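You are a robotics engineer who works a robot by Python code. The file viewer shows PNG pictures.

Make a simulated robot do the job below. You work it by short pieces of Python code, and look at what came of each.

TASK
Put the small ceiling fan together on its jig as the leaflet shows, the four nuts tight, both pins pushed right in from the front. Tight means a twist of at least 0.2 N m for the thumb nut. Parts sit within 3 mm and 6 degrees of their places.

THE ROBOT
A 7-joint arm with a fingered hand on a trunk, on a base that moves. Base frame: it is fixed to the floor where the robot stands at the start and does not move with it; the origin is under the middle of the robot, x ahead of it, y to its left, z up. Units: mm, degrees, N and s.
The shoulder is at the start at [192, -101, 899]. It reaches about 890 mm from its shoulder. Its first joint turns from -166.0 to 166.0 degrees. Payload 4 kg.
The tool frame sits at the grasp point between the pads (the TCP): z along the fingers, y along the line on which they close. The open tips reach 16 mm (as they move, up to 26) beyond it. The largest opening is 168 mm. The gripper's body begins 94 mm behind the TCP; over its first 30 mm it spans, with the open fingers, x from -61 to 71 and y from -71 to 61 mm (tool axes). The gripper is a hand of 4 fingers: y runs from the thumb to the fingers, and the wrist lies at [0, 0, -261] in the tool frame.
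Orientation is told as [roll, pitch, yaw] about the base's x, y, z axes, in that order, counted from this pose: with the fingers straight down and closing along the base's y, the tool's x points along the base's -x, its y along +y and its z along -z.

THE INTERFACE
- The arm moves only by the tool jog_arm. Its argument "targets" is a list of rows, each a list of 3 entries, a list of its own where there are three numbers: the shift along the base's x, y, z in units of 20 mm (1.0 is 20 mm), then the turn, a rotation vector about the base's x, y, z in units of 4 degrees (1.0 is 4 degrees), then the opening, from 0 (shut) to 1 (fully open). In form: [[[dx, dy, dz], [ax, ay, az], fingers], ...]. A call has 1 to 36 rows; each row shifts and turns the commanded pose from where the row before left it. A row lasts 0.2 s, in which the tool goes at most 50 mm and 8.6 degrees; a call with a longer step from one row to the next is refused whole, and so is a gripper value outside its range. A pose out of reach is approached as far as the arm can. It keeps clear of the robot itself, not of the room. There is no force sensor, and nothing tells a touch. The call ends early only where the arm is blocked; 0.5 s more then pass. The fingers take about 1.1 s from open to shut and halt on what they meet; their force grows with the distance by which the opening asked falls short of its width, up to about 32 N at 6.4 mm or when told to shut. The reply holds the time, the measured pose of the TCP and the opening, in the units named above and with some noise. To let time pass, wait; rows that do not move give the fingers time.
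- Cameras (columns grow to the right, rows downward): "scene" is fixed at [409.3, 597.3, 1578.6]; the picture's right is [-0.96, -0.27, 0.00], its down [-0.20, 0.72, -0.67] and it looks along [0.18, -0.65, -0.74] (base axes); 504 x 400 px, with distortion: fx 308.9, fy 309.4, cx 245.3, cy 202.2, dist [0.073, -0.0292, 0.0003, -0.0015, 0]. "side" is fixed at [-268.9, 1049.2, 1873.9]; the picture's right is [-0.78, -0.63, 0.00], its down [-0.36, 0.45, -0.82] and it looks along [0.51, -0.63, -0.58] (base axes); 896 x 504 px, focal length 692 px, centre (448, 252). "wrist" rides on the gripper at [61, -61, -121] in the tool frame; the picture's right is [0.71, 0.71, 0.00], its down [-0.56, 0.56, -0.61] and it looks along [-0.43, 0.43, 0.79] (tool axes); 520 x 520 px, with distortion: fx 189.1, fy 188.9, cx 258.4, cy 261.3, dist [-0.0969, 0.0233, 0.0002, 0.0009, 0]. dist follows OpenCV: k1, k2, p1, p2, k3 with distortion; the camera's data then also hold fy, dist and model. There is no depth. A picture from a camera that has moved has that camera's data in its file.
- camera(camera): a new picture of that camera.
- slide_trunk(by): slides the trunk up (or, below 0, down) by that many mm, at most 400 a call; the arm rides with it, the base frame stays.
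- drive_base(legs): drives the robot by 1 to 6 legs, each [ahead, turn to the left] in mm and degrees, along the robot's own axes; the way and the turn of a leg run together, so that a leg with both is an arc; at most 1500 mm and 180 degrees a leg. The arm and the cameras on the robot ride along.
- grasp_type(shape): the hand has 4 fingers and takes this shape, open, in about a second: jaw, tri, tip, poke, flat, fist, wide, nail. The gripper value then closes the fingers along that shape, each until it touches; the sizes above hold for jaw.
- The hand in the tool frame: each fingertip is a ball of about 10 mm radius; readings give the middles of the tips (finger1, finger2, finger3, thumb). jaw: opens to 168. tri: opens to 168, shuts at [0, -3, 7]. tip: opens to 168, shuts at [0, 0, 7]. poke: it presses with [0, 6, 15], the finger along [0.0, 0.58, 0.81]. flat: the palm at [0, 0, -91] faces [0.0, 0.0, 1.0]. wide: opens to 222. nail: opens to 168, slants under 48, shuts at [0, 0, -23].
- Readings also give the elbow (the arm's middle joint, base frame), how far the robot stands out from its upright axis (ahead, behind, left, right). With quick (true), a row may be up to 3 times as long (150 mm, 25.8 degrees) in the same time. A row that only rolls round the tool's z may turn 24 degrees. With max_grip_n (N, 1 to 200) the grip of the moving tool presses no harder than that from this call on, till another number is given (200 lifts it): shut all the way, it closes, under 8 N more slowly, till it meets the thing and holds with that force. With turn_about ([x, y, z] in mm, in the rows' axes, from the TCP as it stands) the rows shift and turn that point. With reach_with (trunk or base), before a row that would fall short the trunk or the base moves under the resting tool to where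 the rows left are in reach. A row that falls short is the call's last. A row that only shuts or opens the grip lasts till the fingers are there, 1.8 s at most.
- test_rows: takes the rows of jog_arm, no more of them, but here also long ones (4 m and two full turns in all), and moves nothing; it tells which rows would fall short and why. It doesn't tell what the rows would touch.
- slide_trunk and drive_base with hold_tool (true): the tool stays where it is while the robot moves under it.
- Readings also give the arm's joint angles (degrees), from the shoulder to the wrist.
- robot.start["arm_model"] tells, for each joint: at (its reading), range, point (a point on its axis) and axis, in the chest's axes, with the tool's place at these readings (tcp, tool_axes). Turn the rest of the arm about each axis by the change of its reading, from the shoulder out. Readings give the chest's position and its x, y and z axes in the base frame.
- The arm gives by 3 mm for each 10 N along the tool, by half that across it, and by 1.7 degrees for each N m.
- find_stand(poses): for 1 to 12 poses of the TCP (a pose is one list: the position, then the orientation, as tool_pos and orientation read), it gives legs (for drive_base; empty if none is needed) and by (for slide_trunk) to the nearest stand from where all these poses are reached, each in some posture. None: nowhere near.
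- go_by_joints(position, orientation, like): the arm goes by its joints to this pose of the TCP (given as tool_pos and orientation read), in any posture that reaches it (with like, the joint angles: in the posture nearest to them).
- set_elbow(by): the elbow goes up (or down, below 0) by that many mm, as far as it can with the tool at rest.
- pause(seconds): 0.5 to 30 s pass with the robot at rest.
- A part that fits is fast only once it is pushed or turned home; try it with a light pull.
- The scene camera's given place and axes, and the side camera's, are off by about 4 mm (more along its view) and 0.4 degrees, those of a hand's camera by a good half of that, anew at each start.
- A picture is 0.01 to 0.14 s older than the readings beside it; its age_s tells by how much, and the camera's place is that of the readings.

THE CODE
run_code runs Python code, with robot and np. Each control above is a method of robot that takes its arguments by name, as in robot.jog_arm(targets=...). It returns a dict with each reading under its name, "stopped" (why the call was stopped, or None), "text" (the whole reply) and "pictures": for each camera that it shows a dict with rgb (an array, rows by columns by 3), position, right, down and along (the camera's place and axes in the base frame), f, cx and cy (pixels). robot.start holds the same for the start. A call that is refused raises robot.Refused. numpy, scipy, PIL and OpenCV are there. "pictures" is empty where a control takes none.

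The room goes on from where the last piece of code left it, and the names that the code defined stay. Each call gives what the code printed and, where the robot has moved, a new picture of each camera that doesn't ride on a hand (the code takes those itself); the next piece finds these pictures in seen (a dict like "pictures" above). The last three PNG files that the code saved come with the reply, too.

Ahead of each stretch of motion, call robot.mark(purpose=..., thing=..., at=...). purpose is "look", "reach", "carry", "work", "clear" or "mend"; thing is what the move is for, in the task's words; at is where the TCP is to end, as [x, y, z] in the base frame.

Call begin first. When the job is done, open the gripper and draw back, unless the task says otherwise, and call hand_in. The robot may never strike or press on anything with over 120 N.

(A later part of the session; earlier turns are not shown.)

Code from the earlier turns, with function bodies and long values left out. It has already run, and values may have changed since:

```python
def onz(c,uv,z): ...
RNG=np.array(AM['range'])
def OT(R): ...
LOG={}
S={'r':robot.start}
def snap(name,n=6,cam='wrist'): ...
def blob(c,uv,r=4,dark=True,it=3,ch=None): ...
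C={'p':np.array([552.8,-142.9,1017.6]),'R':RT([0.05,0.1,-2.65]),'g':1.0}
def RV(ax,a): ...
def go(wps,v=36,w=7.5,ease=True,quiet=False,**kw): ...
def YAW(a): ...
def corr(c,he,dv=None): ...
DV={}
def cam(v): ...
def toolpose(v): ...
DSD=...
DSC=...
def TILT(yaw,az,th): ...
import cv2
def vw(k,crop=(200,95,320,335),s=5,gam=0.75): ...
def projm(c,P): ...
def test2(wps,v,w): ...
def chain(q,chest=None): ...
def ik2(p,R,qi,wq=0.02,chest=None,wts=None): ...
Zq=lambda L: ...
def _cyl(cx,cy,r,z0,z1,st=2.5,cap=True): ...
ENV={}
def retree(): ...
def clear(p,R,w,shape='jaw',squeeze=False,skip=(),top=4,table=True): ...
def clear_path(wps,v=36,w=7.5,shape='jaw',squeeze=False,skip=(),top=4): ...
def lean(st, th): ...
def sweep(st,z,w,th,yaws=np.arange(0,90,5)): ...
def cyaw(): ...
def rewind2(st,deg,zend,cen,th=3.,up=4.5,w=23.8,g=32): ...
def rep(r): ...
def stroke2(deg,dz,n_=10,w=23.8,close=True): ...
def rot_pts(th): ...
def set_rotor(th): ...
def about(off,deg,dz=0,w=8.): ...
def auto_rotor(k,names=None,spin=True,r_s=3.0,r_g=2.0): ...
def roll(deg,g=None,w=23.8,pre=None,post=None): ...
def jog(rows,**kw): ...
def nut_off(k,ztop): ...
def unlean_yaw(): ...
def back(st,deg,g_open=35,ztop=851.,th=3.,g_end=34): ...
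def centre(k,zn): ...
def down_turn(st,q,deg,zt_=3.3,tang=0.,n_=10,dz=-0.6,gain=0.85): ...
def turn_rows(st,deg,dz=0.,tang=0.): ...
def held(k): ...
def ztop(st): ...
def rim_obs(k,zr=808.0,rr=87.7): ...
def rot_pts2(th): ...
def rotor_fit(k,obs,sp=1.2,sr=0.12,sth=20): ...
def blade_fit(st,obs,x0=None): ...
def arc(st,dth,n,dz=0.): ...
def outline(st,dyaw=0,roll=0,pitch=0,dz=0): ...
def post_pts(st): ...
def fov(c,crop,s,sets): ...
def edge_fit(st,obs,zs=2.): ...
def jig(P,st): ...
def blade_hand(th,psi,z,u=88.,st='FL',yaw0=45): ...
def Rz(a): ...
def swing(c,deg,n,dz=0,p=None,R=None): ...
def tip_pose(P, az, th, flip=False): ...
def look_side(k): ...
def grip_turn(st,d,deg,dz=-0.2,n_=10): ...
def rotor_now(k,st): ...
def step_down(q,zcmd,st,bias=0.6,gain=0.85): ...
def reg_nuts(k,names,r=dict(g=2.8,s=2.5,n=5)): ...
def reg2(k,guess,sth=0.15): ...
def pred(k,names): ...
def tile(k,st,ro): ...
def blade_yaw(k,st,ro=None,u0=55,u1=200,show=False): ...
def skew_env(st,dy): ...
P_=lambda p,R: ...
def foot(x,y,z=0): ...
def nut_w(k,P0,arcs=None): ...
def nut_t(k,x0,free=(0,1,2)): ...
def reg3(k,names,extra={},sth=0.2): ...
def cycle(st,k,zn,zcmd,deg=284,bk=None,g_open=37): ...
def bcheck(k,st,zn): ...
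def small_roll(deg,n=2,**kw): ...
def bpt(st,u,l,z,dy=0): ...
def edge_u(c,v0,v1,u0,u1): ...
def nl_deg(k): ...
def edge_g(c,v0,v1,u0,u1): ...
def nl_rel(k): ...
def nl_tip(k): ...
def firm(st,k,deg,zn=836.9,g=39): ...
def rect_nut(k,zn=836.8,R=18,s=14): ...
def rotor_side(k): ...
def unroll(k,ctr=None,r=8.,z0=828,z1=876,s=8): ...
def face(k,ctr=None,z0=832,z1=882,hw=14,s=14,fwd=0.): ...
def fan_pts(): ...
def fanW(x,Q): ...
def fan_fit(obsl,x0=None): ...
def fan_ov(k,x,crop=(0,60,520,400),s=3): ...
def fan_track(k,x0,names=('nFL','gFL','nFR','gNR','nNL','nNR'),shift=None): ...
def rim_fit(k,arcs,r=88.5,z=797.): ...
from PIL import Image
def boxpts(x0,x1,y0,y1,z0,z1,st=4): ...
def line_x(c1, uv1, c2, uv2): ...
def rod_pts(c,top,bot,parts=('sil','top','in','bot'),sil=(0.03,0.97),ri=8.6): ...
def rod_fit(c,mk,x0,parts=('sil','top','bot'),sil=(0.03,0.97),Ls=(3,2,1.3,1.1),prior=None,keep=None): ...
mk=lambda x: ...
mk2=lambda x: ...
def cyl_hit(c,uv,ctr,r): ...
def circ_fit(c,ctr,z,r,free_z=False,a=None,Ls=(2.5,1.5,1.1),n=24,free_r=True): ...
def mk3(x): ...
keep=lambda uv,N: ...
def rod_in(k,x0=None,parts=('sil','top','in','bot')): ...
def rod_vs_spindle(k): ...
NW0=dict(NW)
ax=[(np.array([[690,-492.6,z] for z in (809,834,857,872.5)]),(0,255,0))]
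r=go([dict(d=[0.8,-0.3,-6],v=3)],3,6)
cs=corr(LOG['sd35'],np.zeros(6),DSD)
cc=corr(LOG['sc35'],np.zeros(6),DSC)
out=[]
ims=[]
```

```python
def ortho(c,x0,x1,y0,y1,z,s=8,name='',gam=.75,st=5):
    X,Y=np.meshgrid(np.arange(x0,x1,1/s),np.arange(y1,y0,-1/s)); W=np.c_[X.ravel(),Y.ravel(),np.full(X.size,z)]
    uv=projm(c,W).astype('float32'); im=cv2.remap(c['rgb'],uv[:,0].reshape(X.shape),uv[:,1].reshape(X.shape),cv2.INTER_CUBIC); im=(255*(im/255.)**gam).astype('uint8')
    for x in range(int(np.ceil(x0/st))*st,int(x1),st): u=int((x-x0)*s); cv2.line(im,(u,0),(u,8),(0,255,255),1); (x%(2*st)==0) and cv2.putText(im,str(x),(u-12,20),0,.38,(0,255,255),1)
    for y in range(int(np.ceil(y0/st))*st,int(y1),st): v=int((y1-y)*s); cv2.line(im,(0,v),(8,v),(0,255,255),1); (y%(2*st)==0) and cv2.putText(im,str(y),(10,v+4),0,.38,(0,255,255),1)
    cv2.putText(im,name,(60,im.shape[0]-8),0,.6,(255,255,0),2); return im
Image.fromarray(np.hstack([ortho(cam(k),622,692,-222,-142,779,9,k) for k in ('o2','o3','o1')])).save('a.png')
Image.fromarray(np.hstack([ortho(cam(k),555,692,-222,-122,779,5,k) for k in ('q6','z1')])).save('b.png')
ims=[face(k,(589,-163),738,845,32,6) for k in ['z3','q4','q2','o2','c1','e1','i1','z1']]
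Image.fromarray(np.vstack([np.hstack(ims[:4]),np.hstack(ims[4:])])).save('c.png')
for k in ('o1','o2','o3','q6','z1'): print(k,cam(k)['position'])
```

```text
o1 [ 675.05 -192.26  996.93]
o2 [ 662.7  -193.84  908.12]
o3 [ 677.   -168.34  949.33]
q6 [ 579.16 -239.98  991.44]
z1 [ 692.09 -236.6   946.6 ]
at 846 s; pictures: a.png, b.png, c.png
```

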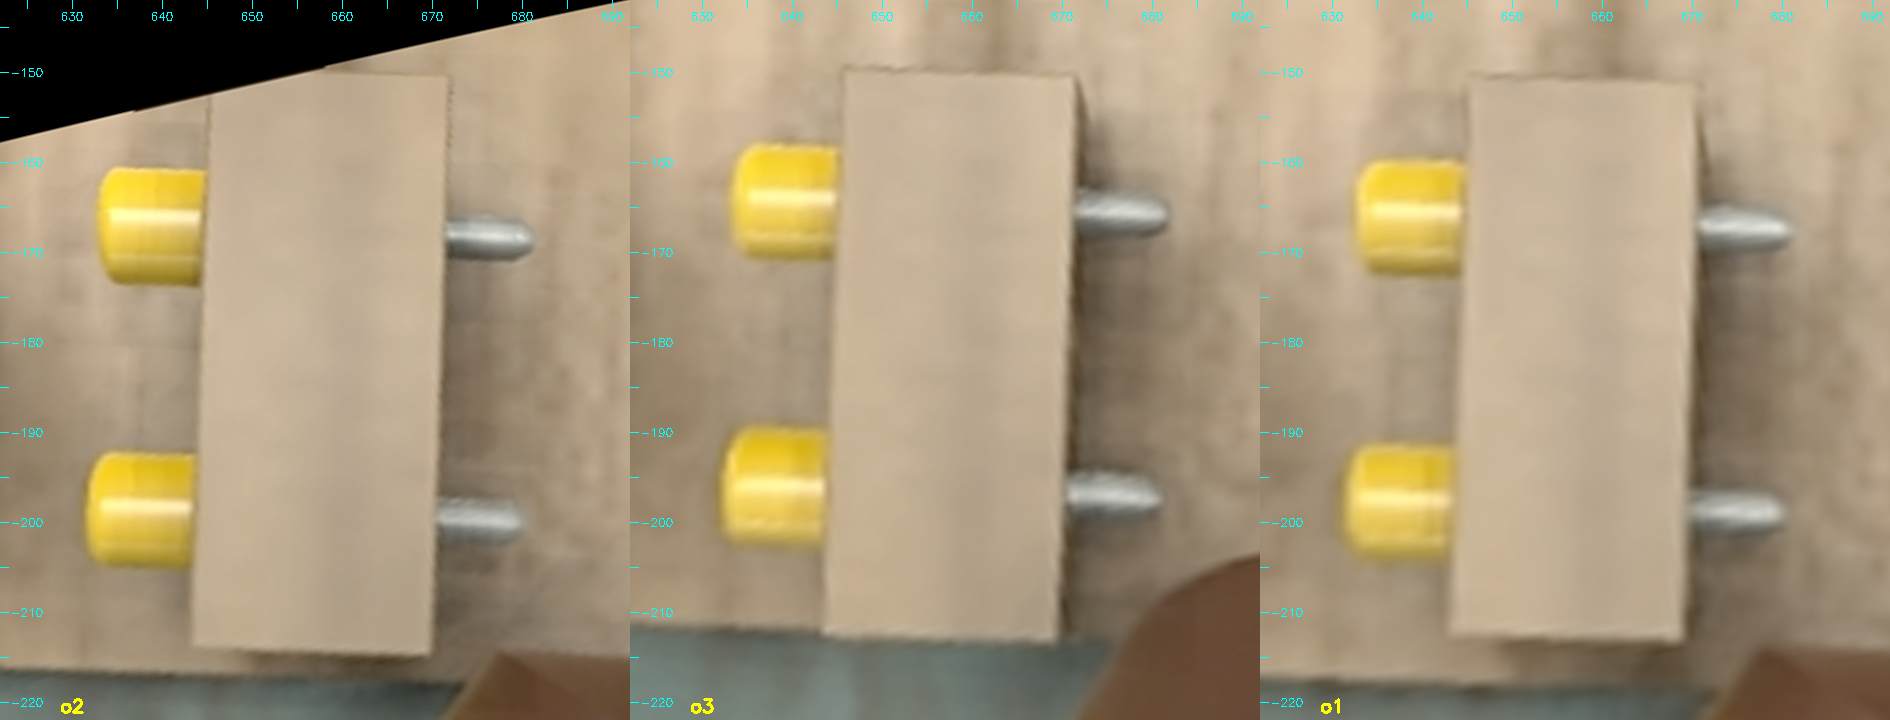

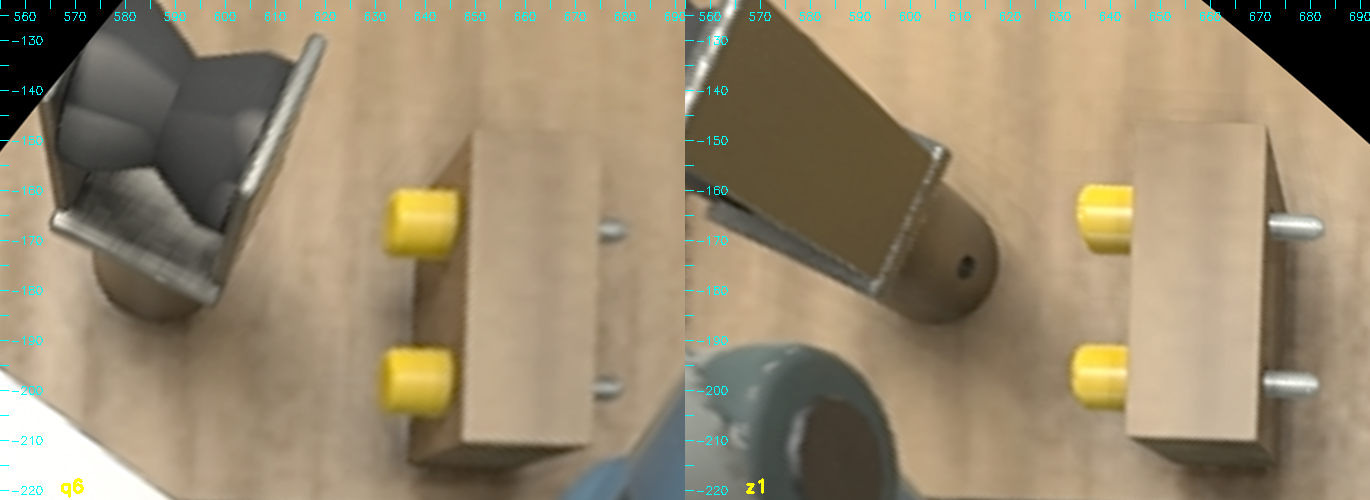

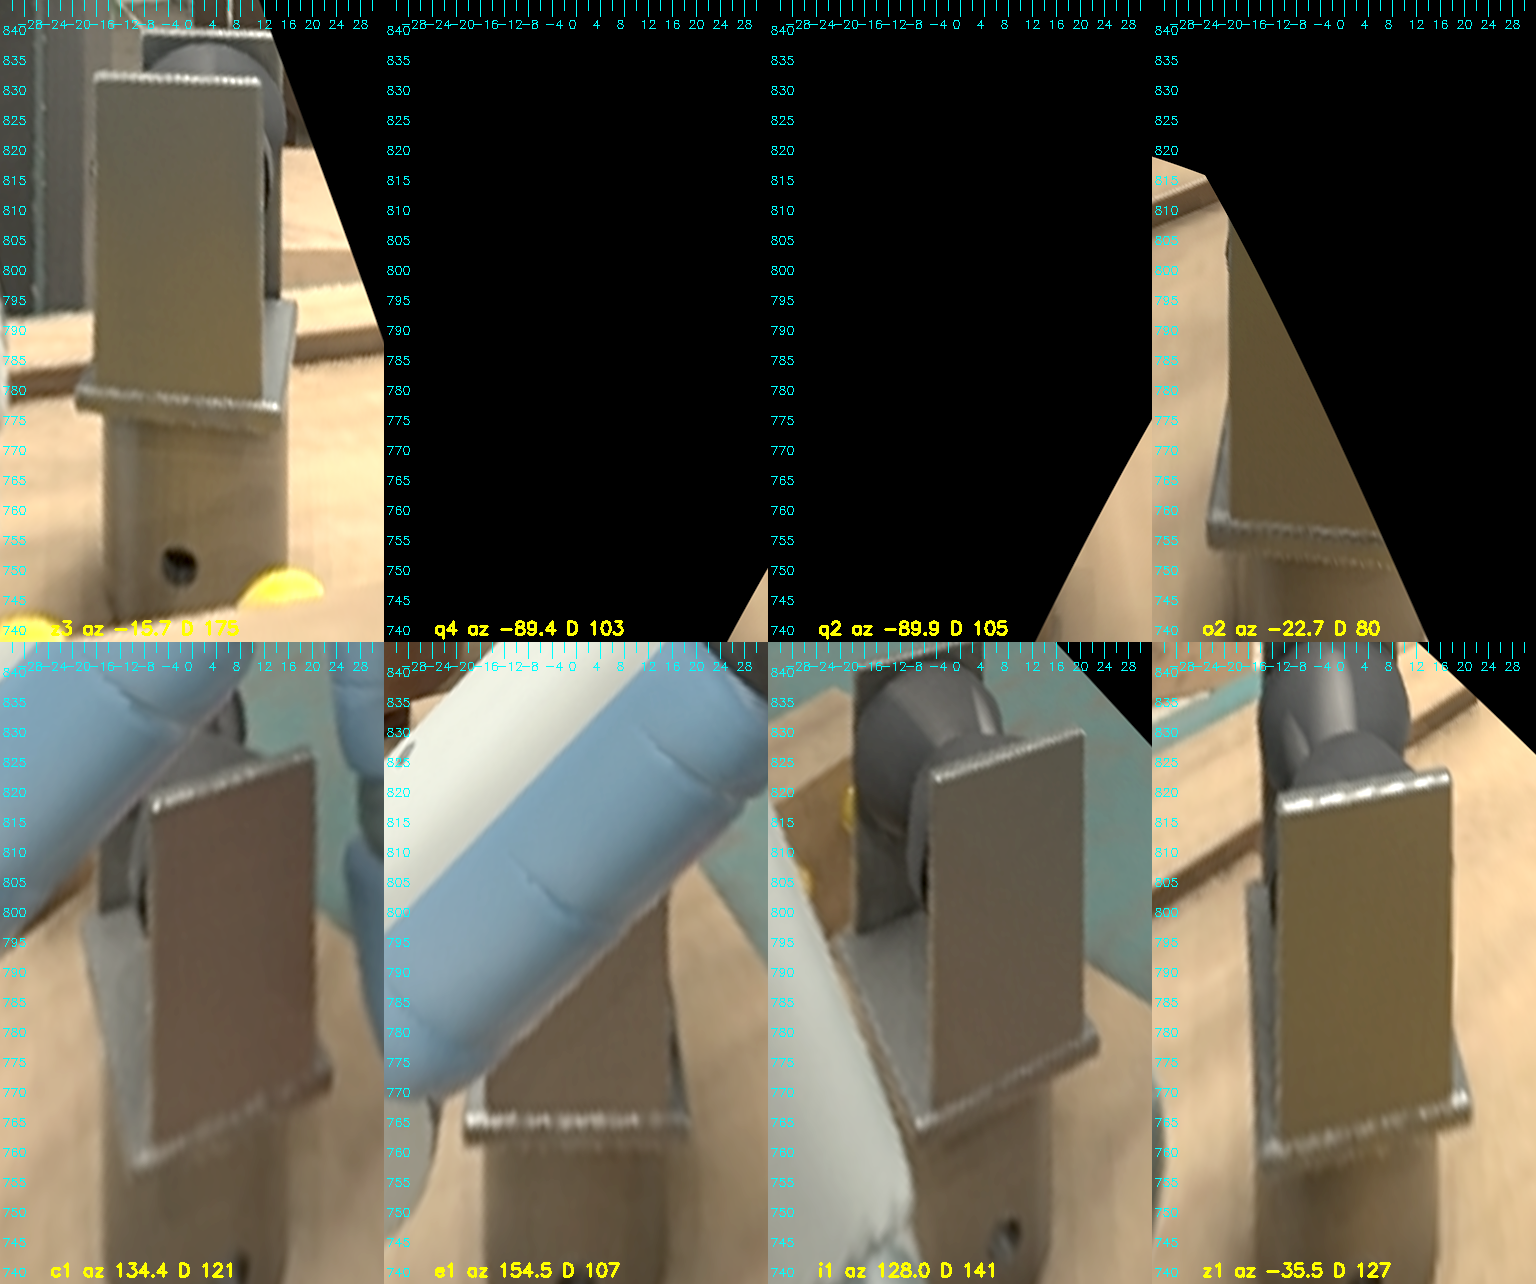

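```python
def rotbox(ctr,hx,hy,z0,z1,psi,st=2.5):
    B=boxpts(-hx,hx,-hy,hy,z0,z1,st); return B@Rz(psi).T+np.array([ctr[0],ctr[1],0])
def shackle_pts(ctr,z0,psi):
    u=Rz(psi)@[1,0,0]
    return np.vstack([_cyl(ctr[0],ctr[1],15,z0,z0+36),rotbox(ctr,18.5,16.5,z0+36,z0+40,psi),rotbox(ctr,18,14,z0+40,z0+88,psi)])
def xcyl(p0,u,r,l0,l1,st=1.5):
    u=np.array(u,float); e=np.cross(u,[0,0,1.]); e/=np.linalg.norm(e); f=np.cross(u,e); out=[]
    for l in np.linspace(l0,l1,int(abs(l1-l0)/st)+2):
        for t in np.linspace(0,2*np.pi,int(2*np.pi*r/st)+3): out.append(p0+u*l+r*(np.cos(t)*e+np.sin(t)*f))
    return np.array(out)
UB=Rz(-1.8)@[1,0,0]
F1=np.array([644.9,-166.3,779.]); F2=np.array([643.6,-197.8,779.])   # where each pin enters the block
ENV['shackle']=shackle_pts((589,-163),748,-26.4)
ENV['block']=rotbox((657.2,-181.6),13,30.5,748,791,-1.8,1.5)
ENV['pin1']=np.vstack([xcyl(F1,UB,6.4,-12,0),xcyl(F1,UB,2.5,26,36)]); ENV['pin2']=np.vstack([xcyl(F2,UB,6.4,-12,0),xcyl(F2,UB,2.5,26,36)])
SPC=np.array([689.8,-492.3]); ENV['rod']=_cyl(*SPC,11.1,834,1034,2); retree()
def pinR(phi,beta=90,psi=-1.8,flip=False):
    # phi>0: wrist leans to -y ; beta<90: wrist leans back (-x)
    R=Rz(psi)@RV([1,0,0],phi)@RV([0,1,0],-(90-beta))@YAW(180 if flip else 0); return R
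R=pinR(35,80); print(R)
for phi,flip in ((30,False),(35,False),(40,False),(35,True),(40,True)):
  for beta in (90,82):
    R=pinR(phi,beta,flip=flip); P=F2-UB*9.7; p=P-R@[0,0,7]
    print(phi,beta,flip,'open',clear(p,R,20,'tip',False,('pin2','shackle'),4),'\n    out',clear(p-UB*39,R,12,'tip',True,('pin2',),4))
```

```text
[[-0.98  0.03  0.19]
 [ 0.13  0.82  0.56]
 [-0.14  0.57 -0.81]]
30 90 False open [(0.1, 'block', 'f2'), (0.5, 'pin1', 'f2'), (12.0, 'table', 'th'), (27.7, 'bladeNL', 'cam')] 
    out [(-9.2, 'shackle', 'f2'), (7.9, 'block', 'f3'), (14.0, 'table', 'th'), (24.4, 'pin1', 'f3')]
30 82 False open [(0.1, 'block', 'f2'), (0.5, 'pin1', 'f2'), (12.0, 'table', 'th'), (19.0, 'bladeNL', 'cam')] 
    out [(-9.1, 'shackle', 'f2'), (10.9, 'block', 'f3'), (12.3, 'table', 'f1'), (19.0, 'bladeNL', 'cam')]
35 90 False open [(0.1, 'block', 'f2'), (1.3, 'pin1', 'f2'), (10.9, 'table', 'th'), (16.8, 'bladeNL', 'cam')] 
    out [(-8.4, 'shackle', 'f2'), (7.3, 'block', 'f3'), (13.2, 'table', 'th'), (16.8, 'bladeNL', 'cam')]
35 82 False open [(0.1, 'block', 'f2'), (1.3, 'pin1', 'f2'), (8.6, 'bladeNL', 'cam'), (11.0, 'table', 'th')] 
    out [(-9.3, 'shackle', 'f2'), (8.6, 'bladeNL', 'cam'), (10.3, 'block', 'f3'), (13.2, 'table', 'f1')]
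40 90 False open [(0.1, 'block', 'f2'), (2.3, 'pin1', 'f2'), (5.4, 'bladeNL', 'cam'), (10.1, 'table', 'th')] 
    out [(-8.5, 'shackle', 'f2'), (5.4, 'bladeNL', 'cam'), (6.9, 'block', 'f3'), (8.4, 'postNL', 'cam')]
40 82 False open [(-2.3, 'bladeNL', 'cam'), (0.1, 'block', 'f2'), (0.7, 'postNL', 'cam'), (2.4, 'pin1', 'f2')] 
    out [(-8.5, 'shackle', 'f2'), (-2.3, 'bladeNL', 'cam'), (2.8, 'postNL', 'cam'), (9.9, 'block', 'f3')]
35 90 True open [(0.1, 'block', 'th'), (1.3, 'pin1', 'th'), (10.9, 'table', 'f2'), (29.4, 'bladeNL', 'f3')] 
    out [(-8.4, 'shackle', 'th'), (7.3, 'block', 'f1'), (13.2, 'table', 'f2'), (21.9, 'bladeNL', 'f3')]
35 82 True open [(0.1, 'block', 'th'), (1.3, 'pin1', 'th'), (11.0, 'table', 'f2'), (29.3, 'bladeNL', 'f3')] 
    out [(-9.3, 'shackle', 'th'), (10.3, 'block', 'f1'), (13.2, 'table', 'f3'), (15.6, 'bladeNL', 'f2')]
40 90 True open [(0.1, 'block', 'th'), (2.3, 'pin1', 'th'), (10.1, 'table', 'f2'), (25.1, 'bladeNL', 'f3')] 
    out [(-8.5, 'shackle', 'th'), (6.9, 'block', 'f1'), (12.6, 'table', 'f2'), (13.2, 'bladeNL', 'palm')]
40 82 True open [(0.1, 'block', 'th'), (2.4, 'pin1', 'th'), (10.1, 'table', 'f2'), (23.5, 'bladeNL', 'palm')] 
    out [(-8.5, 'shackle', 'th'), (7.6, 'bladeNL', 'palm'), (9.9, 'block', 'f1'), (12.7, 'table', 'f2')]
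at 846 s; pictures: none, as the robot has not moved
```

```python
US=Rz(-2.5)@[1,0,0]; HL=np.r_[SPC,857.]-US*11.1
for phi,flip in ((30,False),(35,False),(40,False),(-30,False),(-35,False),(-40,False),(-45,False)):
  for beta in (90,82,78):
    R=pinR(phi,beta,-2.5,flip); res={}
    for s_ in np.linspace(0,42,8):
        P=HL-US*(9.5+s_); p=P-R@[0,0,7]
        for d,k,n in clear(p,R,12,'tip',True,('spindle',),9):
            if k not in res or d<res[k][0]: res[k]=(d,k,n,int(s_))
    print(phi,beta,flip,sorted(res.values())[:4])
```

```text
30 90 False [(-2.1, 'rod', 'palm', 0), (10.6, 'nutNR', 'th', 30), (23.7, 'nutNL', 'f2', 30), (26.5, 'bladeNR', 'th', 18)]
30 82 False [(3.1, 'rod', 'palm', 0), (10.5, 'nutNR', 'th', 30), (23.8, 'nutNL', 'f2', 30), (26.5, 'bladeNR', 'th', 18)]
30 78 False [(3.8, 'rod', 'th', 0), (10.4, 'nutNR', 'th', 24), (23.9, 'nutNL', 'f2', 30), (26.5, 'bladeNR', 'th', 18)]
35 90 False [(-1.9, 'rod', 'f2', 0), (7.8, 'nutNR', 'th', 30), (24.9, 'nutNL', 'f2', 30), (25.6, 'bladeNR', 'th', 18)]
35 82 False [(3.4, 'rod', 'f2', 0), (7.7, 'nutNR', 'th', 24), (25.0, 'nutNL', 'f2', 30), (25.6, 'bladeNR', 'th', 18)]
35 78 False [(3.4, 'rod', 'f2', 0), (7.5, 'nutNR', 'th', 24), (25.1, 'nutNL', 'f2', 30), (25.3, 'ribNR', 'th', 42)]
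40 90 False [(-1.9, 'rod', 'f2', 0), (4.7, 'nutNR', 'th', 30), (20.0, 'ribNR', 'th', 42), (24.2, 'bladeNR', 'th', 18)]
40 82 False [(3.0, 'rod', 'f2', 0), (4.6, 'nutNR', 'th', 24), (19.4, 'ribNR', 'th', 42), (24.2, 'bladeNR', 'th', 18)]
40 78 False [(3.0, 'rod', 'f2', 0), (4.5, 'nutNR', 'th', 24), (19.0, 'ribNR', 'th', 36), (24.2, 'bladeNR', 'th', 18)]
-30 90 False [(-2.1, 'rod', 'palm', 0), (9.5, 'nutNL', 'f2', 30), (25.8, 'bladeNL', 'f2', 18), (25.9, 'nutNR', 'th', 30)]
-30 82 False [(3.0, 'rod', 'palm', 0), (9.5, 'nutNL', 'f2', 24), (25.8, 'bladeNL', 'f2', 18), (25.9, 'nutNR', 'th', 30)]
-30 78 False [(3.8, 'rod', 'th', 0), (9.4, 'nutNL', 'f2', 24), (25.8, 'bladeNL', 'f2', 18), (26.0, 'nutNR', 'th', 30)]
-35 90 False [(-2.0, 'rod', 'th', 0), (7.0, 'nutNL', 'f2', 30), (24.8, 'bladeNL', 'f2', 18), (26.3, 'ribNL', 'f2', 42)]
-35 82 False [(3.4, 'rod', 'f2', 0), (7.0, 'nutNL', 'f2', 30), (24.8, 'bladeNL', 'f2', 18), (25.8, 'ribNL', 'f2', 42)]
-35 78 False [(3.4, 'rod', 'f2', 0), (6.9, 'nutNL', 'f2', 24), (24.8, 'bladeNL', 'f2', 18), (25.2, 'ribNL', 'f2', 42)]
-40 90 False [(-1.9, 'rod', 'th', 0), (4.4, 'nutNL', 'f2', 30), (19.9, 'ribNL', 'f2', 42), (23.9, 'bladeNL', 'f2', 18)]
-40 82 False [(3.0, 'rod', 'f2', 0), (4.3, 'nutNL', 'f2', 24), (19.4, 'ribNL', 'f2', 42), (23.9, 'bladeNL', 'f2', 18)]
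-40 78 False [(3.0, 'rod', 'f2', 0), (4.1, 'nutNL', 'f2', 24), (19.0, 'ribNL', 'f2', 36), (23.8, 'bladeNL', 'f2', 18)]
-45 90 False [(-1.9, 'rod', 'th', 0), (1.3, 'nutNL', 'f2', 30), (13.6, 'ribNL', 'f2', 42), (22.5, 'bladeNL', 'f2', 18)]
-45 82 False [(1.2, 'nutNL', 'f2', 24), (2.5, 'rod', 'f2', 0), (13.1, 'ribNL', 'f2', 42), (22.4, 'bladeNL', 'f2', 18)]
-45 78 False [(1.0, 'nutNL', 'f2', 24), (2.5, 'rod', 'f2', 0), (12.7, 'ribNL', 'f2', 36), (22.4, 'bladeNL', 'f2', 18)]
at 846 s; pictures: none, as the robot has not moved
```

```python
RS=YAW(-26.4)
wps=[dict(d=[0,0,7],n=1),dict(d=[0,0,0],g=40,n=2),dict(d=[0,0,42],v=28),dict(p=[660,-410,1062],g=48),dict(p=[598,-205,915],R=RS,g=56),dict(p=[589,-163,868],v=26)]
print(clear_path(wps,38,7.5,skip=('rod',))); test2(wps+[dict(p=[589,-163,825]),dict(p=[585,-115,828],R=YAW(-2))],38,7.5)
RP=pinR(32,83); RI=pinR(32,83,-2.5)
pp=F2-UB*9.7-RP@[0,0,7]; pi_=HL-US*9.5-RI@[0,0,7]
print(pp,OT(RP),pi_,OT(RI))
print(robot.find_stand(poses=[[*map(float,p),*map(float,OT(R))] for p,R in ((pp,RP),(pp-UB*40,RP),(pi_,RI),(pi_-US*45,RI))])['text'])
for qi in ([40,-40,20,110,0,30,0],[-20,50,30,90,-60,60,-30],[0,0,0,100,0,50,-60]):
    for p,R in ((pp,RP),(pp-UB*40,RP),(pi_-US*45,RI),(pi_,RI)):
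        q,e=ik2(p,R,qi); qi=q; print(np.round(q),round(e,1))
    print()
print(RNG)
```

```text
(18, [(21.8, 'shackle', 'f1', 17), (61.2, 'block', 'f3', 17), (65.2, 'pin1', 'f3', 17), (65.8, 'pin2', 'f3', 17)])
22 rows
would fall short: row 14, 15, 16, 17, 18, 21 (row 14: joint 2, 5 at its end (1 is at the shoulder); short by 26.0 mm and 2.0 degrees; another posture of the arm reaches the last pose; with reach_with the robot looks for a place from which the rows are in reach)
fingertips at the last pose, as now bent (base frame): [[573.0, -114.0, 824.0], [588.0, -99.0, 825.0], [603.0, -115.0, 824.0], [587.0, -129.0, 824.0]]
[ 632.94 -201.15  784.89] [32.19 -5.93 -5.52] [ 668.21 -495.04  862.89] [32.19 -5.93 -6.22]
legs: [[0.0, -90.0], [75.0, 0.0], [0.0, 90.0]]
by: 0.0
[ 63. -59.  42. 122. -33.   9. -85.] 0.0
[ 66. -63.  39. 130. -32.   4. -87.] 0.0
[ 74. -29.  47.  88. -50.  53. -94.] 0.0
[ 66. -22.  53.  77. -55.  56. -86.] 0.0

[ -35.   82.   44.  117.  -32.   35. -121.] 0.0
[ -36.   89.   41.  123.  -30.   34. -129.] 0.0
[  13.   53.   50.   82.  -53.   66. -108.] 0.0
[ 20.  40.  55.  74. -60.  65. -96.] 0.0

[  22.    3.   37.  139.  -32.   10. -109.] 0.0
[  29.   -6.   35.  147.  -32.    4. -111.] 0.0
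[  49.    5.   42.   97.  -45.   55. -107.] 0.0
[ 46.   5.  49.  84. -52.  57. -97.] 0.0

[[-164.  164.]
 [-135.  135.]
 [ -84.  118.]
 [   2.  147.]
 [ -84.   84.]
 [-115.  115.]
 [-172.  172.]]
at 846 s; pictures: scene, side
```

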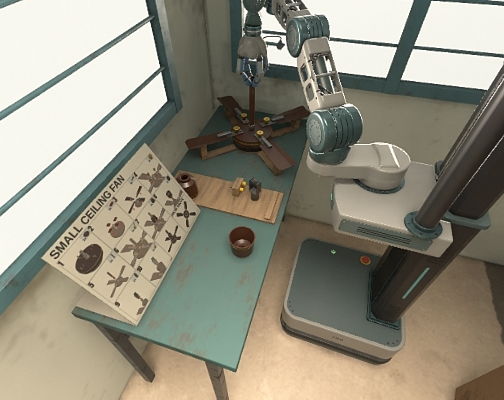

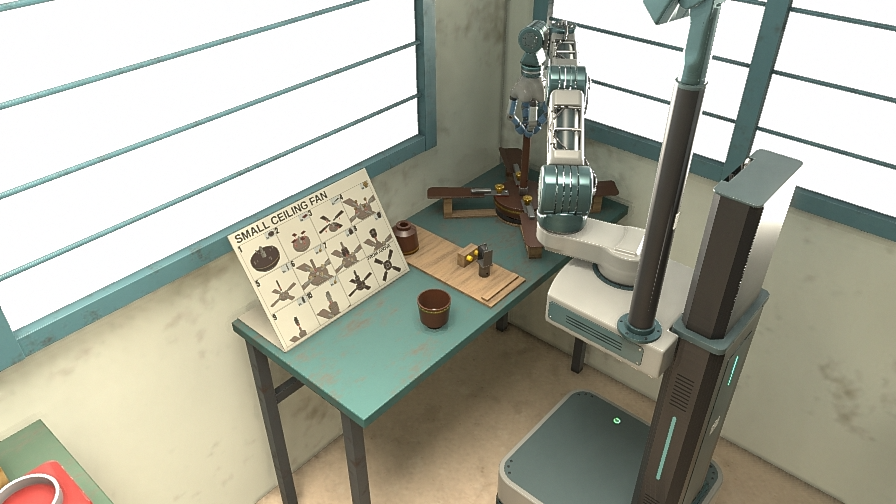

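```python
def fs(*prs):
    return robot.find_stand(poses=[[*map(float,p),*map(float,OT(R))] for p,R in prs])['text'].replace('\n',' ')
poses=dict(sh=((589,-163,825),RS),sh2=((585,-115,828),YAW(-2)),pp=(pp,RP),pp2=(pp-UB*40,RP),pi0=(pi_-US*45,RI),pi=(pi_,RI),
 up0=(pi_-US*50+[0,0,153],RI),up=(pi_+[0,0,153],RI),shtop=((690,-492,1125),YAW(-2)),canU=((569,68,815),YAW(-45)),canUtop=((690,-492,1125),YAW(-45)),
 canL=((836,-121,800),TILT(-45,180,60)),canLtop=((690,-492,1100),TILT(-45,180,60)),canLend=((690,-492,865),TILT(-45,180,60)))
for k,v in poses.items(): print(k,fs(v))
print(S['r']['chest position'])
```

```text
sh legs: [] by: 0.0
sh2 legs: [] by: 0.0
pp legs: [] by: 0.0
pp2 legs: [] by: 0.0
pi0 legs: [[75.0, 0.0]] by: 0.0
pi legs: [[0.0, -90.0], [75.0, 0.0], [0.0, 90.0]] by: 0.0
up0 legs: [[0.0, -90.0], [75.0, 0.0], [0.0, 90.0]] by: 0.0
up legs: [[0.0, -45.0], [106.1, 0.0], [0.0, 45.0]] by: 0.0
shtop legs: [[0.0, -63.4], [167.7, 0.0], [0.0, 63.4]] by: 0.0
canU legs: [] by: 0.0
canUtop legs: [[0.0, -26.6], [167.7, 0.0], [0.0, 26.6]] by: 0.0
canL legs: [] by: 0.0
canLtop legs: [] by: 0.0
canLend legs: [] by: 0.0
[153.2, -192.0, 1086.4]
at 846 s; pictures: scene, side
```

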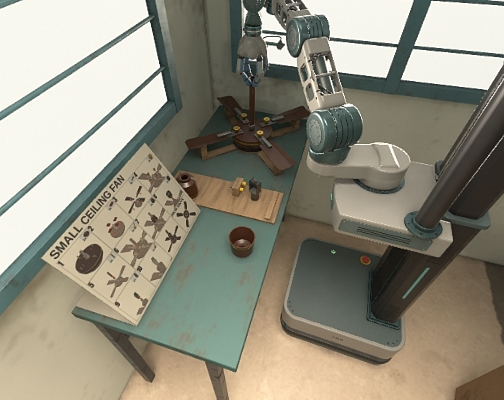

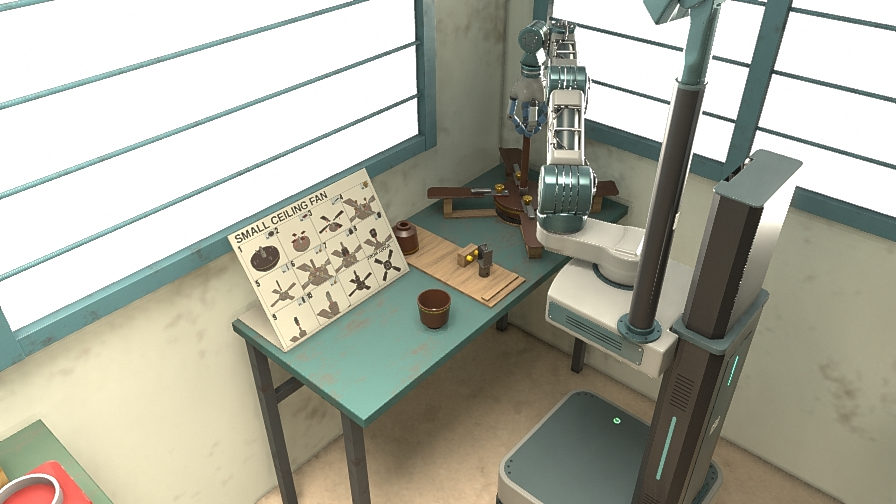

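```python
qn=np.array(S['r']['joint angles'],float)
q1,e=ik2(np.array([686,-488,1065.]),YAW(-46),qn); print('raised',np.round(q1),e)
for qi in ([-45,75,20,135,0,25,-100],[-20,35,15,140,0,25,-80],[40,-55,20,135,0,25,-60],[10,-10,10,145,0,25,-60]):
    q2,e=ik2(np.array([589,-163,875.]),RS,qi); print(np.round(q2),round(e,1))
    out=[]
    for t in np.linspace(0,1,11):
        p,R,J=chain(q1+(q2-q1)*t); cl=clear(p,R,40+16*t,top=1)[0]; out.append((np.round(p).astype(int).tolist(),int(np.degrees(np.arccos(-R[2,2]))),cl[0],cl[1]))
    print('   ',out)
    qq=q2
    for p,R in (poses['sh'],poses['sh2'],poses['pp'],poses['pp2'],poses['pi0'],poses['pi']):
        qq,e=ik2(np.array(p,float),R,qq); print('      ',np.round(qq),round(e,1))
for k in ('up0','up','shtop','canUtop'):
    q,e=ik2(np.array(poses[k][0],float),poses[k][1],[30,0,30,60,0,80,-60]); print(k,np.round(q),round(e,1))
print(np.round(chain(qn)[2]))
```

```text
raised [ -2.  52.  32.  58. -60.  90. -37.] 0.029488180273359095
[-53.  70.  10. 131.  -0.  38. -83.] 0.0
code403:7: RuntimeWarning: invalid value encountered in arccos
  p,R,J=chain(q1+(q2-q1)*t); cl=clear(p,R,40+16*t,top=1)[0]; out.append((np.round(p).astype(int).tolist(),int(np.degrees(np.arccos(-R[2,2]))),cl[0],cl[1]))
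Traceback (most recent call last):
  File "code403", line 7, in <module>
    p,R,J=chain(q1+(q2-q1)*t); cl=clear(p,R,40+16*t,top=1)[0]; out.append((np.round(p).astype(int).tolist(),int(np.degrees(np.arccos(-R[2,2]))),cl[0],cl[1]))
                                                                                                            ~~~^^^^^^^^^^^^^^^^^^^^^^^^^^^^^^^^
ValueError: cannot convert float NaN to integer
at 846 s; pictures: none, as the robot has not moved
```

```python
def jsim(q1,q2,w=45,shape='jaw',n=11):
    out=[]
    for t in np.linspace(0,1,n):
        p,R,J=chain(q1+(q2-q1)*t); cl=clear(p,R,w,shape,top=1)[0]; out.append((np.round(p).astype(int).tolist(),int(np.degrees(np.arccos(np.clip(-R[2,2],-1,1)))),cl[0],cl[1]))
    return out
for qi in ([-45,75,20,135,0,25,-100],[-20,35,15,140,0,25,-80],[40,-55,20,135,0,25,-60]):
    q2,e=ik2(np.array([589,-163,875.]),RS,qi); print(np.round(q2),round(e,1))
    print('   ',jsim(q1,q2))
    qq=q2
    for p,R in (poses['sh'],poses['sh2'],poses['pp'],poses['pp2'],poses['pi0'],poses['pi']):
        qq,e=ik2(np.array(p,float),R,qq); print('      ',np.round(qq),round(e,1))
for k in ('up0','up','shtop','canUtop'):
    q,e=ik2(np.array(poses[k][0],float),poses[k][1],[30,0,30,60,0,80,-60]); print(k,np.round(q),round(e,1))
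print(np.round(chain(qn)[2]))
```

```text
[-53.  70.  10. 131.  -0.  38. -83.] 0.0
    [([686, -488, 1065], 0, 17.8, 'rod'), ([707, -439, 1049], 4, 11.1, 'rod'), ([722, -392, 1032], 8, 38.1, 'rod'), ([730, -348, 1015], 10, 67.5, 'rod'), ([731, -308, 996], 12, 105.7, 'rod'), ([725, -271, 976], 12, 138.3, 'rod'), ([712, -239, 955], 12, 137.1, 'shackle'), ([691, -211, 933], 10, 100.3, 'shackle'), ([663, -189, 912], 7, 63.5, 'shackle'), ([629, -173, 892], 4, 37.1, 'shackle'), ([589, -163, 875], 0, 23.5, 'shackle')]
       [-53.  70.  20. 132.  -0.  28. -83.] 0.0
       [-57.  66.  18. 134.  -0.  28. -99.] 0.0
       [ -28.   75.   42.  122.  -32.   32. -122.] 0.0
       [ -29.   81.   39.  129.  -29.   31. -130.] 0.0
       [  15.   50.   49.   84.  -51.   65. -110.] 0.0
       [ 21.  38.  54.  75. -58.  64. -97.] 0.0
[-28.  36.  -0. 145.  -0.  35. -74.] 0.0
    [([686, -488, 1065], 0, 17.8, 'rod'), ([710, -437, 1051], 4, 13.3, 'rod'), ([726, -387, 1035], 8, 42.5, 'rod'), ([735, -341, 1019], 11, 75.2, 'rod'), ([736, -298, 1000], 13, 115.4, 'rod'), ([729, -259, 980], 13, 149.5, 'rod'), ([714, -226, 959], 12, 138.2, 'shackle'), ([691, -199, 936], 11, 100.9, 'shackle'), ([662, -179, 914], 8, 65.0, 'shackle'), ([628, -167, 893], 4, 38.7, 'shackle'), ([589, -163, 875], 0, 23.5, 'shackle')]
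       [-28.  36.  11. 146.  -0.  22. -74.] 0.0
       [-31.  29.  10. 147.  -0.  23. -88.] 0.0
       [  -1.   40.   37.  136.  -31.   20. -120.] 0.0
       [   1.   43.   35.  144.  -29.   17. -128.] 0.0
       [  29.   32.   44.   93.  -46.   60. -112.] 0.0
       [ 30.  26.  50.  81. -54.  61. -99.] 0.0
[ 31. -61.   7. 136.  -0.  37. -36.] 0.0
    [([686, -488, 1065], 0, 17.8, 'rod'), ([727, -434, 1049], 4, 16.4, 'rod'), ([753, -379, 1033], 8, 50.5, 'rod'), ([767, -324, 1016], 11, 95.5, 'rod'), ([767, -274, 997], 12, 117.2, 'frame'), ([754, -230, 977], 13, 130.3, 'frame'), ([732, -194, 956], 12, 136.2, 'canL'), ([701, -169, 934], 10, 104.3, 'shackle'), ([665, -155, 912], 8, 67.2, 'shackle'), ([627, -153, 892], 4, 36.2, 'shackle'), ([589, -163, 875], 0, 23.5, 'shackle')]
       [ 31. -60.  17. 138.  -0.  26. -36.] 0.0
       [ 27. -65.  18. 135.  -0.  28. -53.] 0.0
       [ 57. -51.  40. 126. -33.   8. -88.] 0.0
       [ 60. -55.  38. 134. -32.   3. -91.] 0.0
       [ 70. -24.  46.  90. -49.  53. -96.] 0.0
       [ 63. -18.  52.  79. -54.  55. -88.] 0.0
up0 [ 59.  -6.  33.  80. -84.  65. -62.] 7.5
up [ 55.  -5.  38.  71. -84.  63. -57.] 16.2
shtop [  38.  -12.   18.   67.   -0.   95. -116.] 0.1
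canUtop [ 32.  -4.  18.  67.  -0.  95. -76.] 0.0
[[ 213. -195.  927.]
 [ 375. -159. 1007.]
 [ 375. -159. 1087.]
 [ 495. -333. 1245.]
 [ 615. -507. 1282.]
 [ 688. -490. 1282.]
 [ 688. -490. 1212.]]
at 846 s; pictures: none, as the robot has not moved
```

```python
robot.mark(purpose='clear',thing='downrod',at=[688,-491,1072])
r=go([dict(d=[0,0,6],n=1)],10,6,quiet=True)
r=jog([[[0,0,0],[0,0,0],42/168]]); C['g']=42/168
r=go([dict(d=[0,0,22],v=22),dict(d=[0,0,28],g=56,v=26)],26,6)
snap('A8',4); DV['A8']=np.zeros(6)
robot.mark(purpose='reach',thing='shackle',at=[589,-163,825])
r=robot.go_by_joints(position=[589.,-163.,875.],orientation=[0.,0.,-26.4],like=[31.,-61.,7.,136.,0.,37.,-36.]); S['r']=r; print(r['text'])
C['p']=np.array([589.,-163,875]); C['R']=RS.copy()
snap('A9',5); DV['A9']=np.zeros(6)
Image.fromarray(np.hstack([vw('A8',(200,120,320,280),5),vw('A9',(160,100,360,300),4)])).save('a.png')
```

```text
t 847.5 pos [691.2, -490.5, 1022.4] ori [0.0, 0.1, -46.3] err [3.2 1.1 1.4] [0.07, 0.07, -0.3] w 43.9 q [-14.6, 67.2, 45.3, 44.8, -68.1, 90.0, -30.8]
t 848.8 pos [690.1, -489.6, 1072.5] ori [0.0, 0.1, -46.2] err [2.1 2.  1.5] [ 0.07  0.07 -0.2 ] w 56.8 q [2.8, 45.0, 29.6, 60.4, -55.9, 90.0, -38.3] cz 1087.7
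time_s: 852.2
tool_pos: [588.7, -163.3, 875.5]
orientation: [0.3, 0.0, -26.7]
grip_width: 56.9
shape: jaw
fingertips: [[38.2, 0.3, 5.9], [0.9, 36.4, 6.2], [-36.6, 0.3, 7.0], [-0.2, -38.0, 6.9]]
joint angles: [31.4, -61.5, 7.2, 136.5, -0.3, 35.9, -35.8]
elbow: [409.7, -253.9, 1347.6]
trunk travel left (down, up): [-574.0, 16.0]
robot x, y, heading: [150.6, -192.0, -2.5]
stands out: [513.0, 255.0, 267.0, 267.0]
chest position: [153.0, -193.5, 1089.7]
chest axes: [[0.999, -0.0457, 0.0], [0.0457, 0.999, 0.0001], [0.0, -0.0001, 1.0]]
at 852 s; pictures: scene, side, a.png
```

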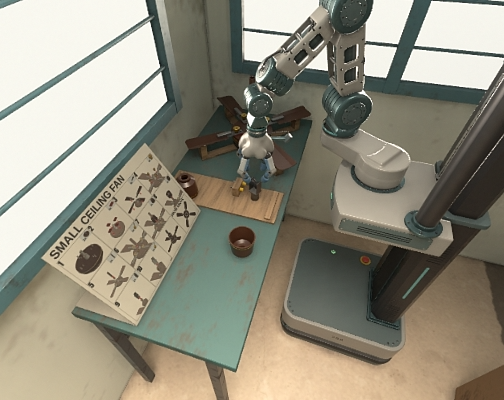

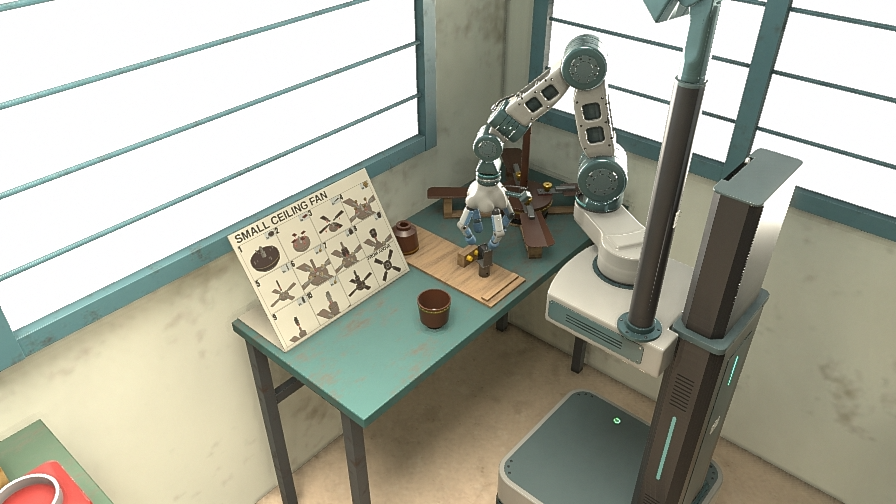

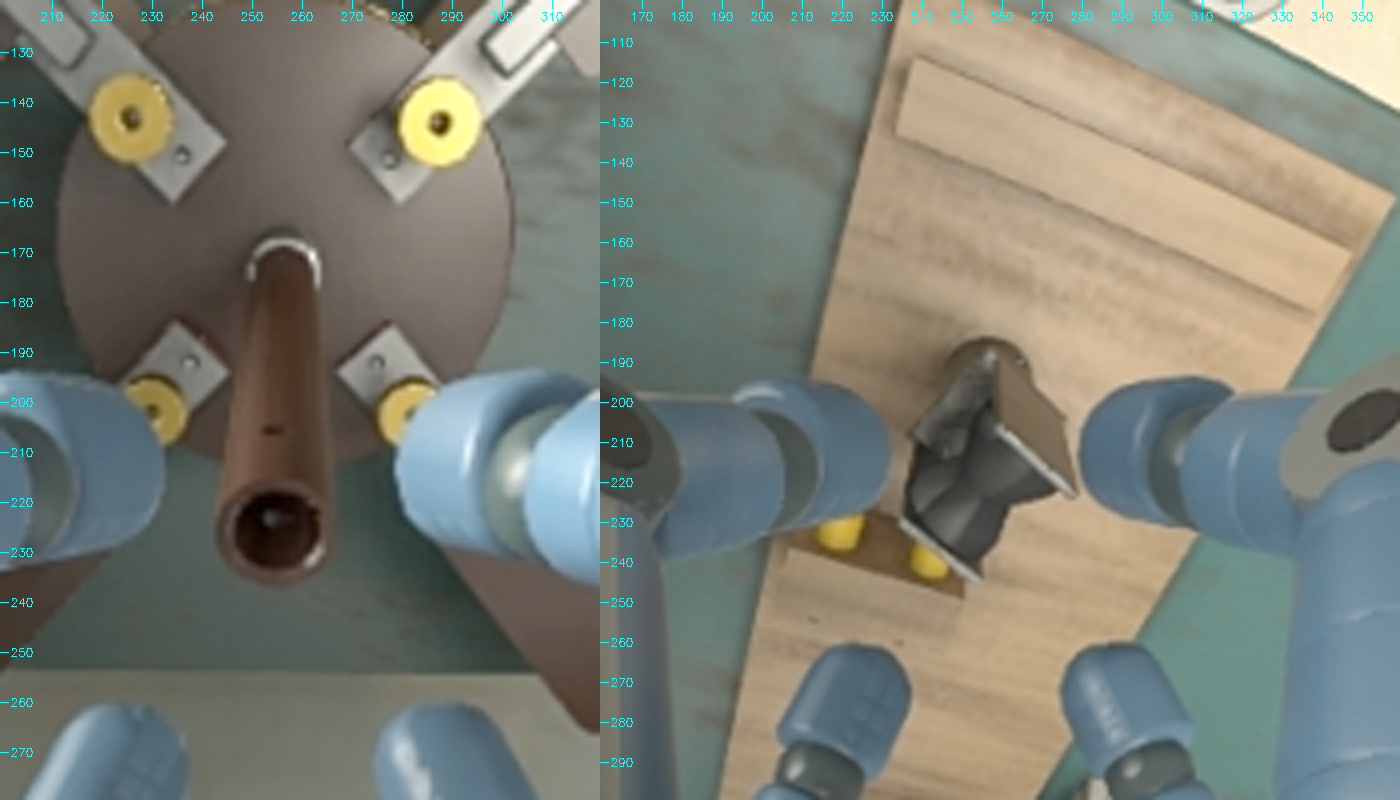

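```python
c=cam('A9'); print(toolpose('A9')[0])
Image.fromarray(np.hstack([vw('A9',(225,175,290,255),11),np.pad(ortho(c,555,625,-200,-125,835.8,11,'A9'),((0,55),(0,0),(0,0)))])).save('a.png')
c8=cam('A8'); x,st=rod_fit(c8,mk3,[690,-492,1034,0,0],parts=('sil','in','bot'),keep=lambda uv,N:np.ones(len(uv))); print(mk3(x),st,cyl_hit(c8,blob(c8,(254.2,205.5),3.5),mk3(x)[0],11.1))
```

```text
[ 588.3  -163.84  875.63]
(array([ 691.57, -492.68, 1028.48]), array([ 691.41, -492.33,  826.48])) {np.str_('in'): (0.11, 0.46), np.str_('bot'): (0.01, 0.09), np.str_('sil'): (-0.11, 0.54)} (np.float64(176.6235621524283), np.float64(1004.6283515141812))
at 852 s; pictures: a.png
```

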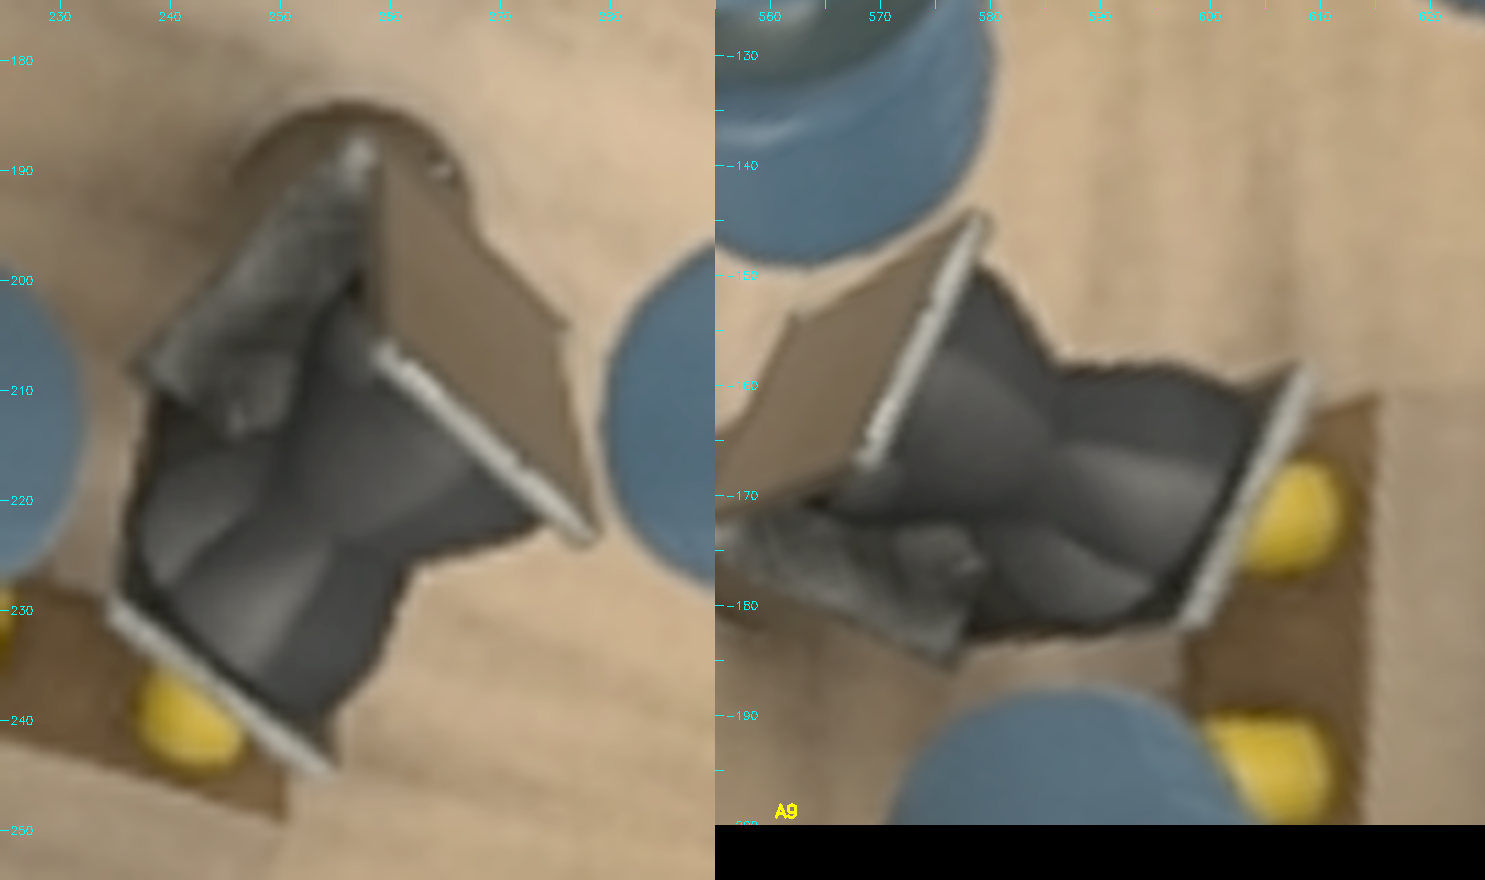

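```python
r=go([dict(p=[589.2,-162.5,850],R=YAW(-24.8),v=18),dict(p=[589.2,-162.5,825],g=52,v=16)],18,6)
r=jog([[[0,0,0],[0,0,0],0.0]],max_grip_n=12); C['g']=0.0
print(S['r']['fingertips'])
snap('Aa',4); DV['Aa']=np.zeros(6)
Image.fromarray(vw('Aa',(190,160,330,330),6)).save('a.png')
```

```text
t 853.5 pos [588.3, -162.8, 826.8] ori [0.0, 0.0, -24.8] err [-0.9 -0.3  1.8] [ 0.  0. -0.] w 50.8 q [30.6, -60.7, 17.3, 137.3, -0.1, 25.5, -37.7] cz 1089.7
t 855.3 pos [588.5, -162.7, 826.5] ori [0.0, 0.0, -24.8] err [-0.7 -0.2  1.5] [0.0, 0.0, -0.0] w 22.1 q [30.6, -60.7, 17.3, 137.3, -0.1, 25.5, -37.7]
[[23.3, 0.6, 4.9], [0.4, 18.0, 7.0], [-26.1, 0.3, 5.8], [-0.5, -16.4, 5.8]]
at 855 s; pictures: scene, side, a.png
```

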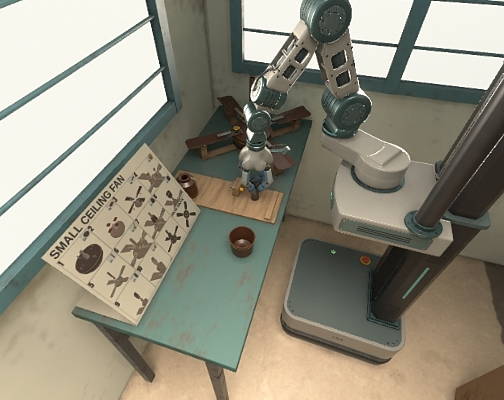

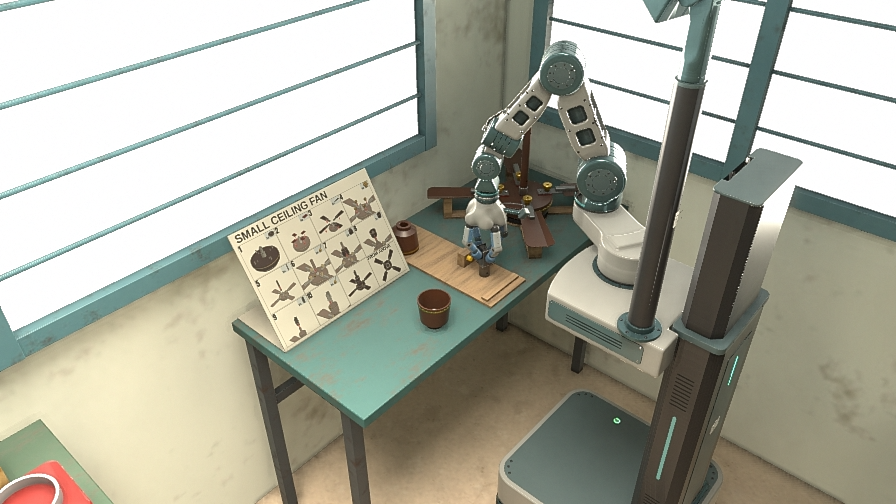

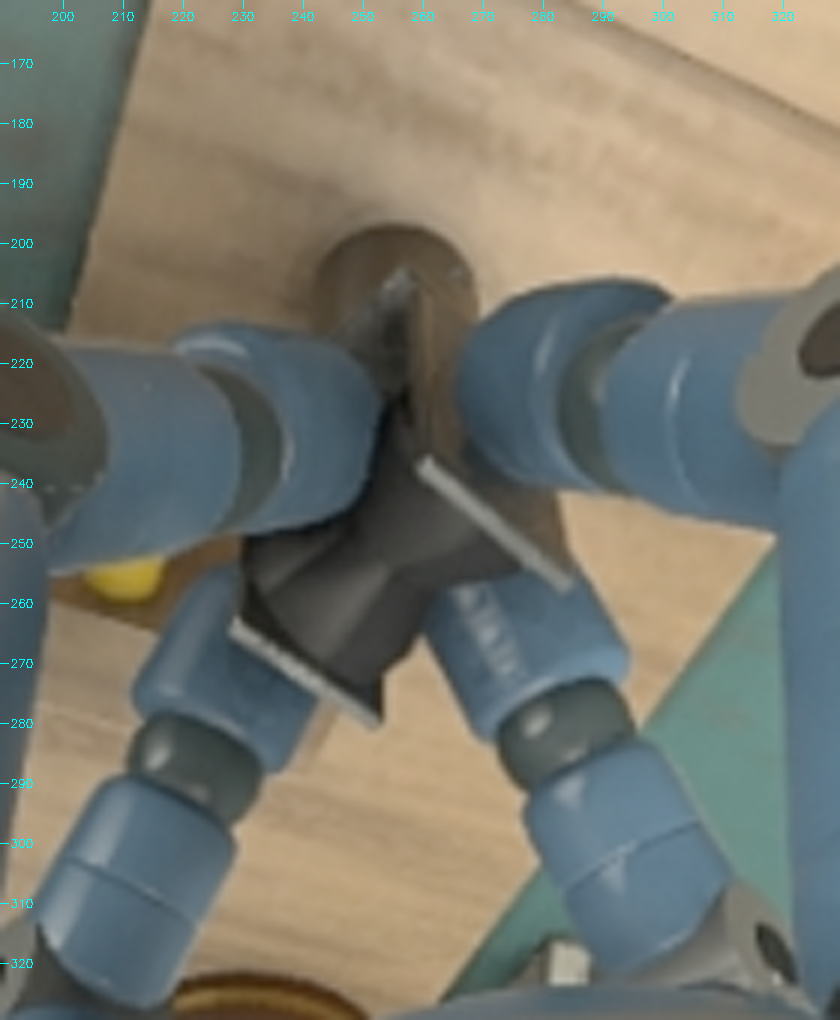

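```python
robot.mark(purpose='carry',thing='shackle',at=[586,-115,825])
wps=[dict(d=[0,0,11],v=10),dict(p=[586,-115,835],R=YAW(-2.6),v=16),dict(p=[586,-115,824.5],v=6)]
test2(wps,16,6)
r=go(wps,16,6)
snap('Ab',4); DV['Ab']=np.zeros(6); print(r['fingertips'])
Image.fromarray(vw('Ab',(190,160,330,330),6)).save('a.png')
```

```text
8 rows
every row is in reach
fingertips at the last pose, as now bent (base frame): [[562.0, -114.0, 818.0], [587.0, -97.0, 817.0], [612.0, -116.0, 818.0], [585.0, -131.0, 818.0]]
t 857.4 pos [586.9, -115.5, 825.7] ori [-0.1, 0.1, -2.8] err [ 0.9 -0.5  1.2] [-0.1  0.1 -0.2] w 22.6 q [26.3, -64.2, 18.9, 134.6, 0.0, 26.6, -51.9] cz 1089.7
[[23.3, 0.6, 4.9], [0.4, 16.6, 5.7], [-24.9, -0.6, 5.9], [-0.5, -16.4, 5.8]]
at 857 s; pictures: scene, side, a.png
```

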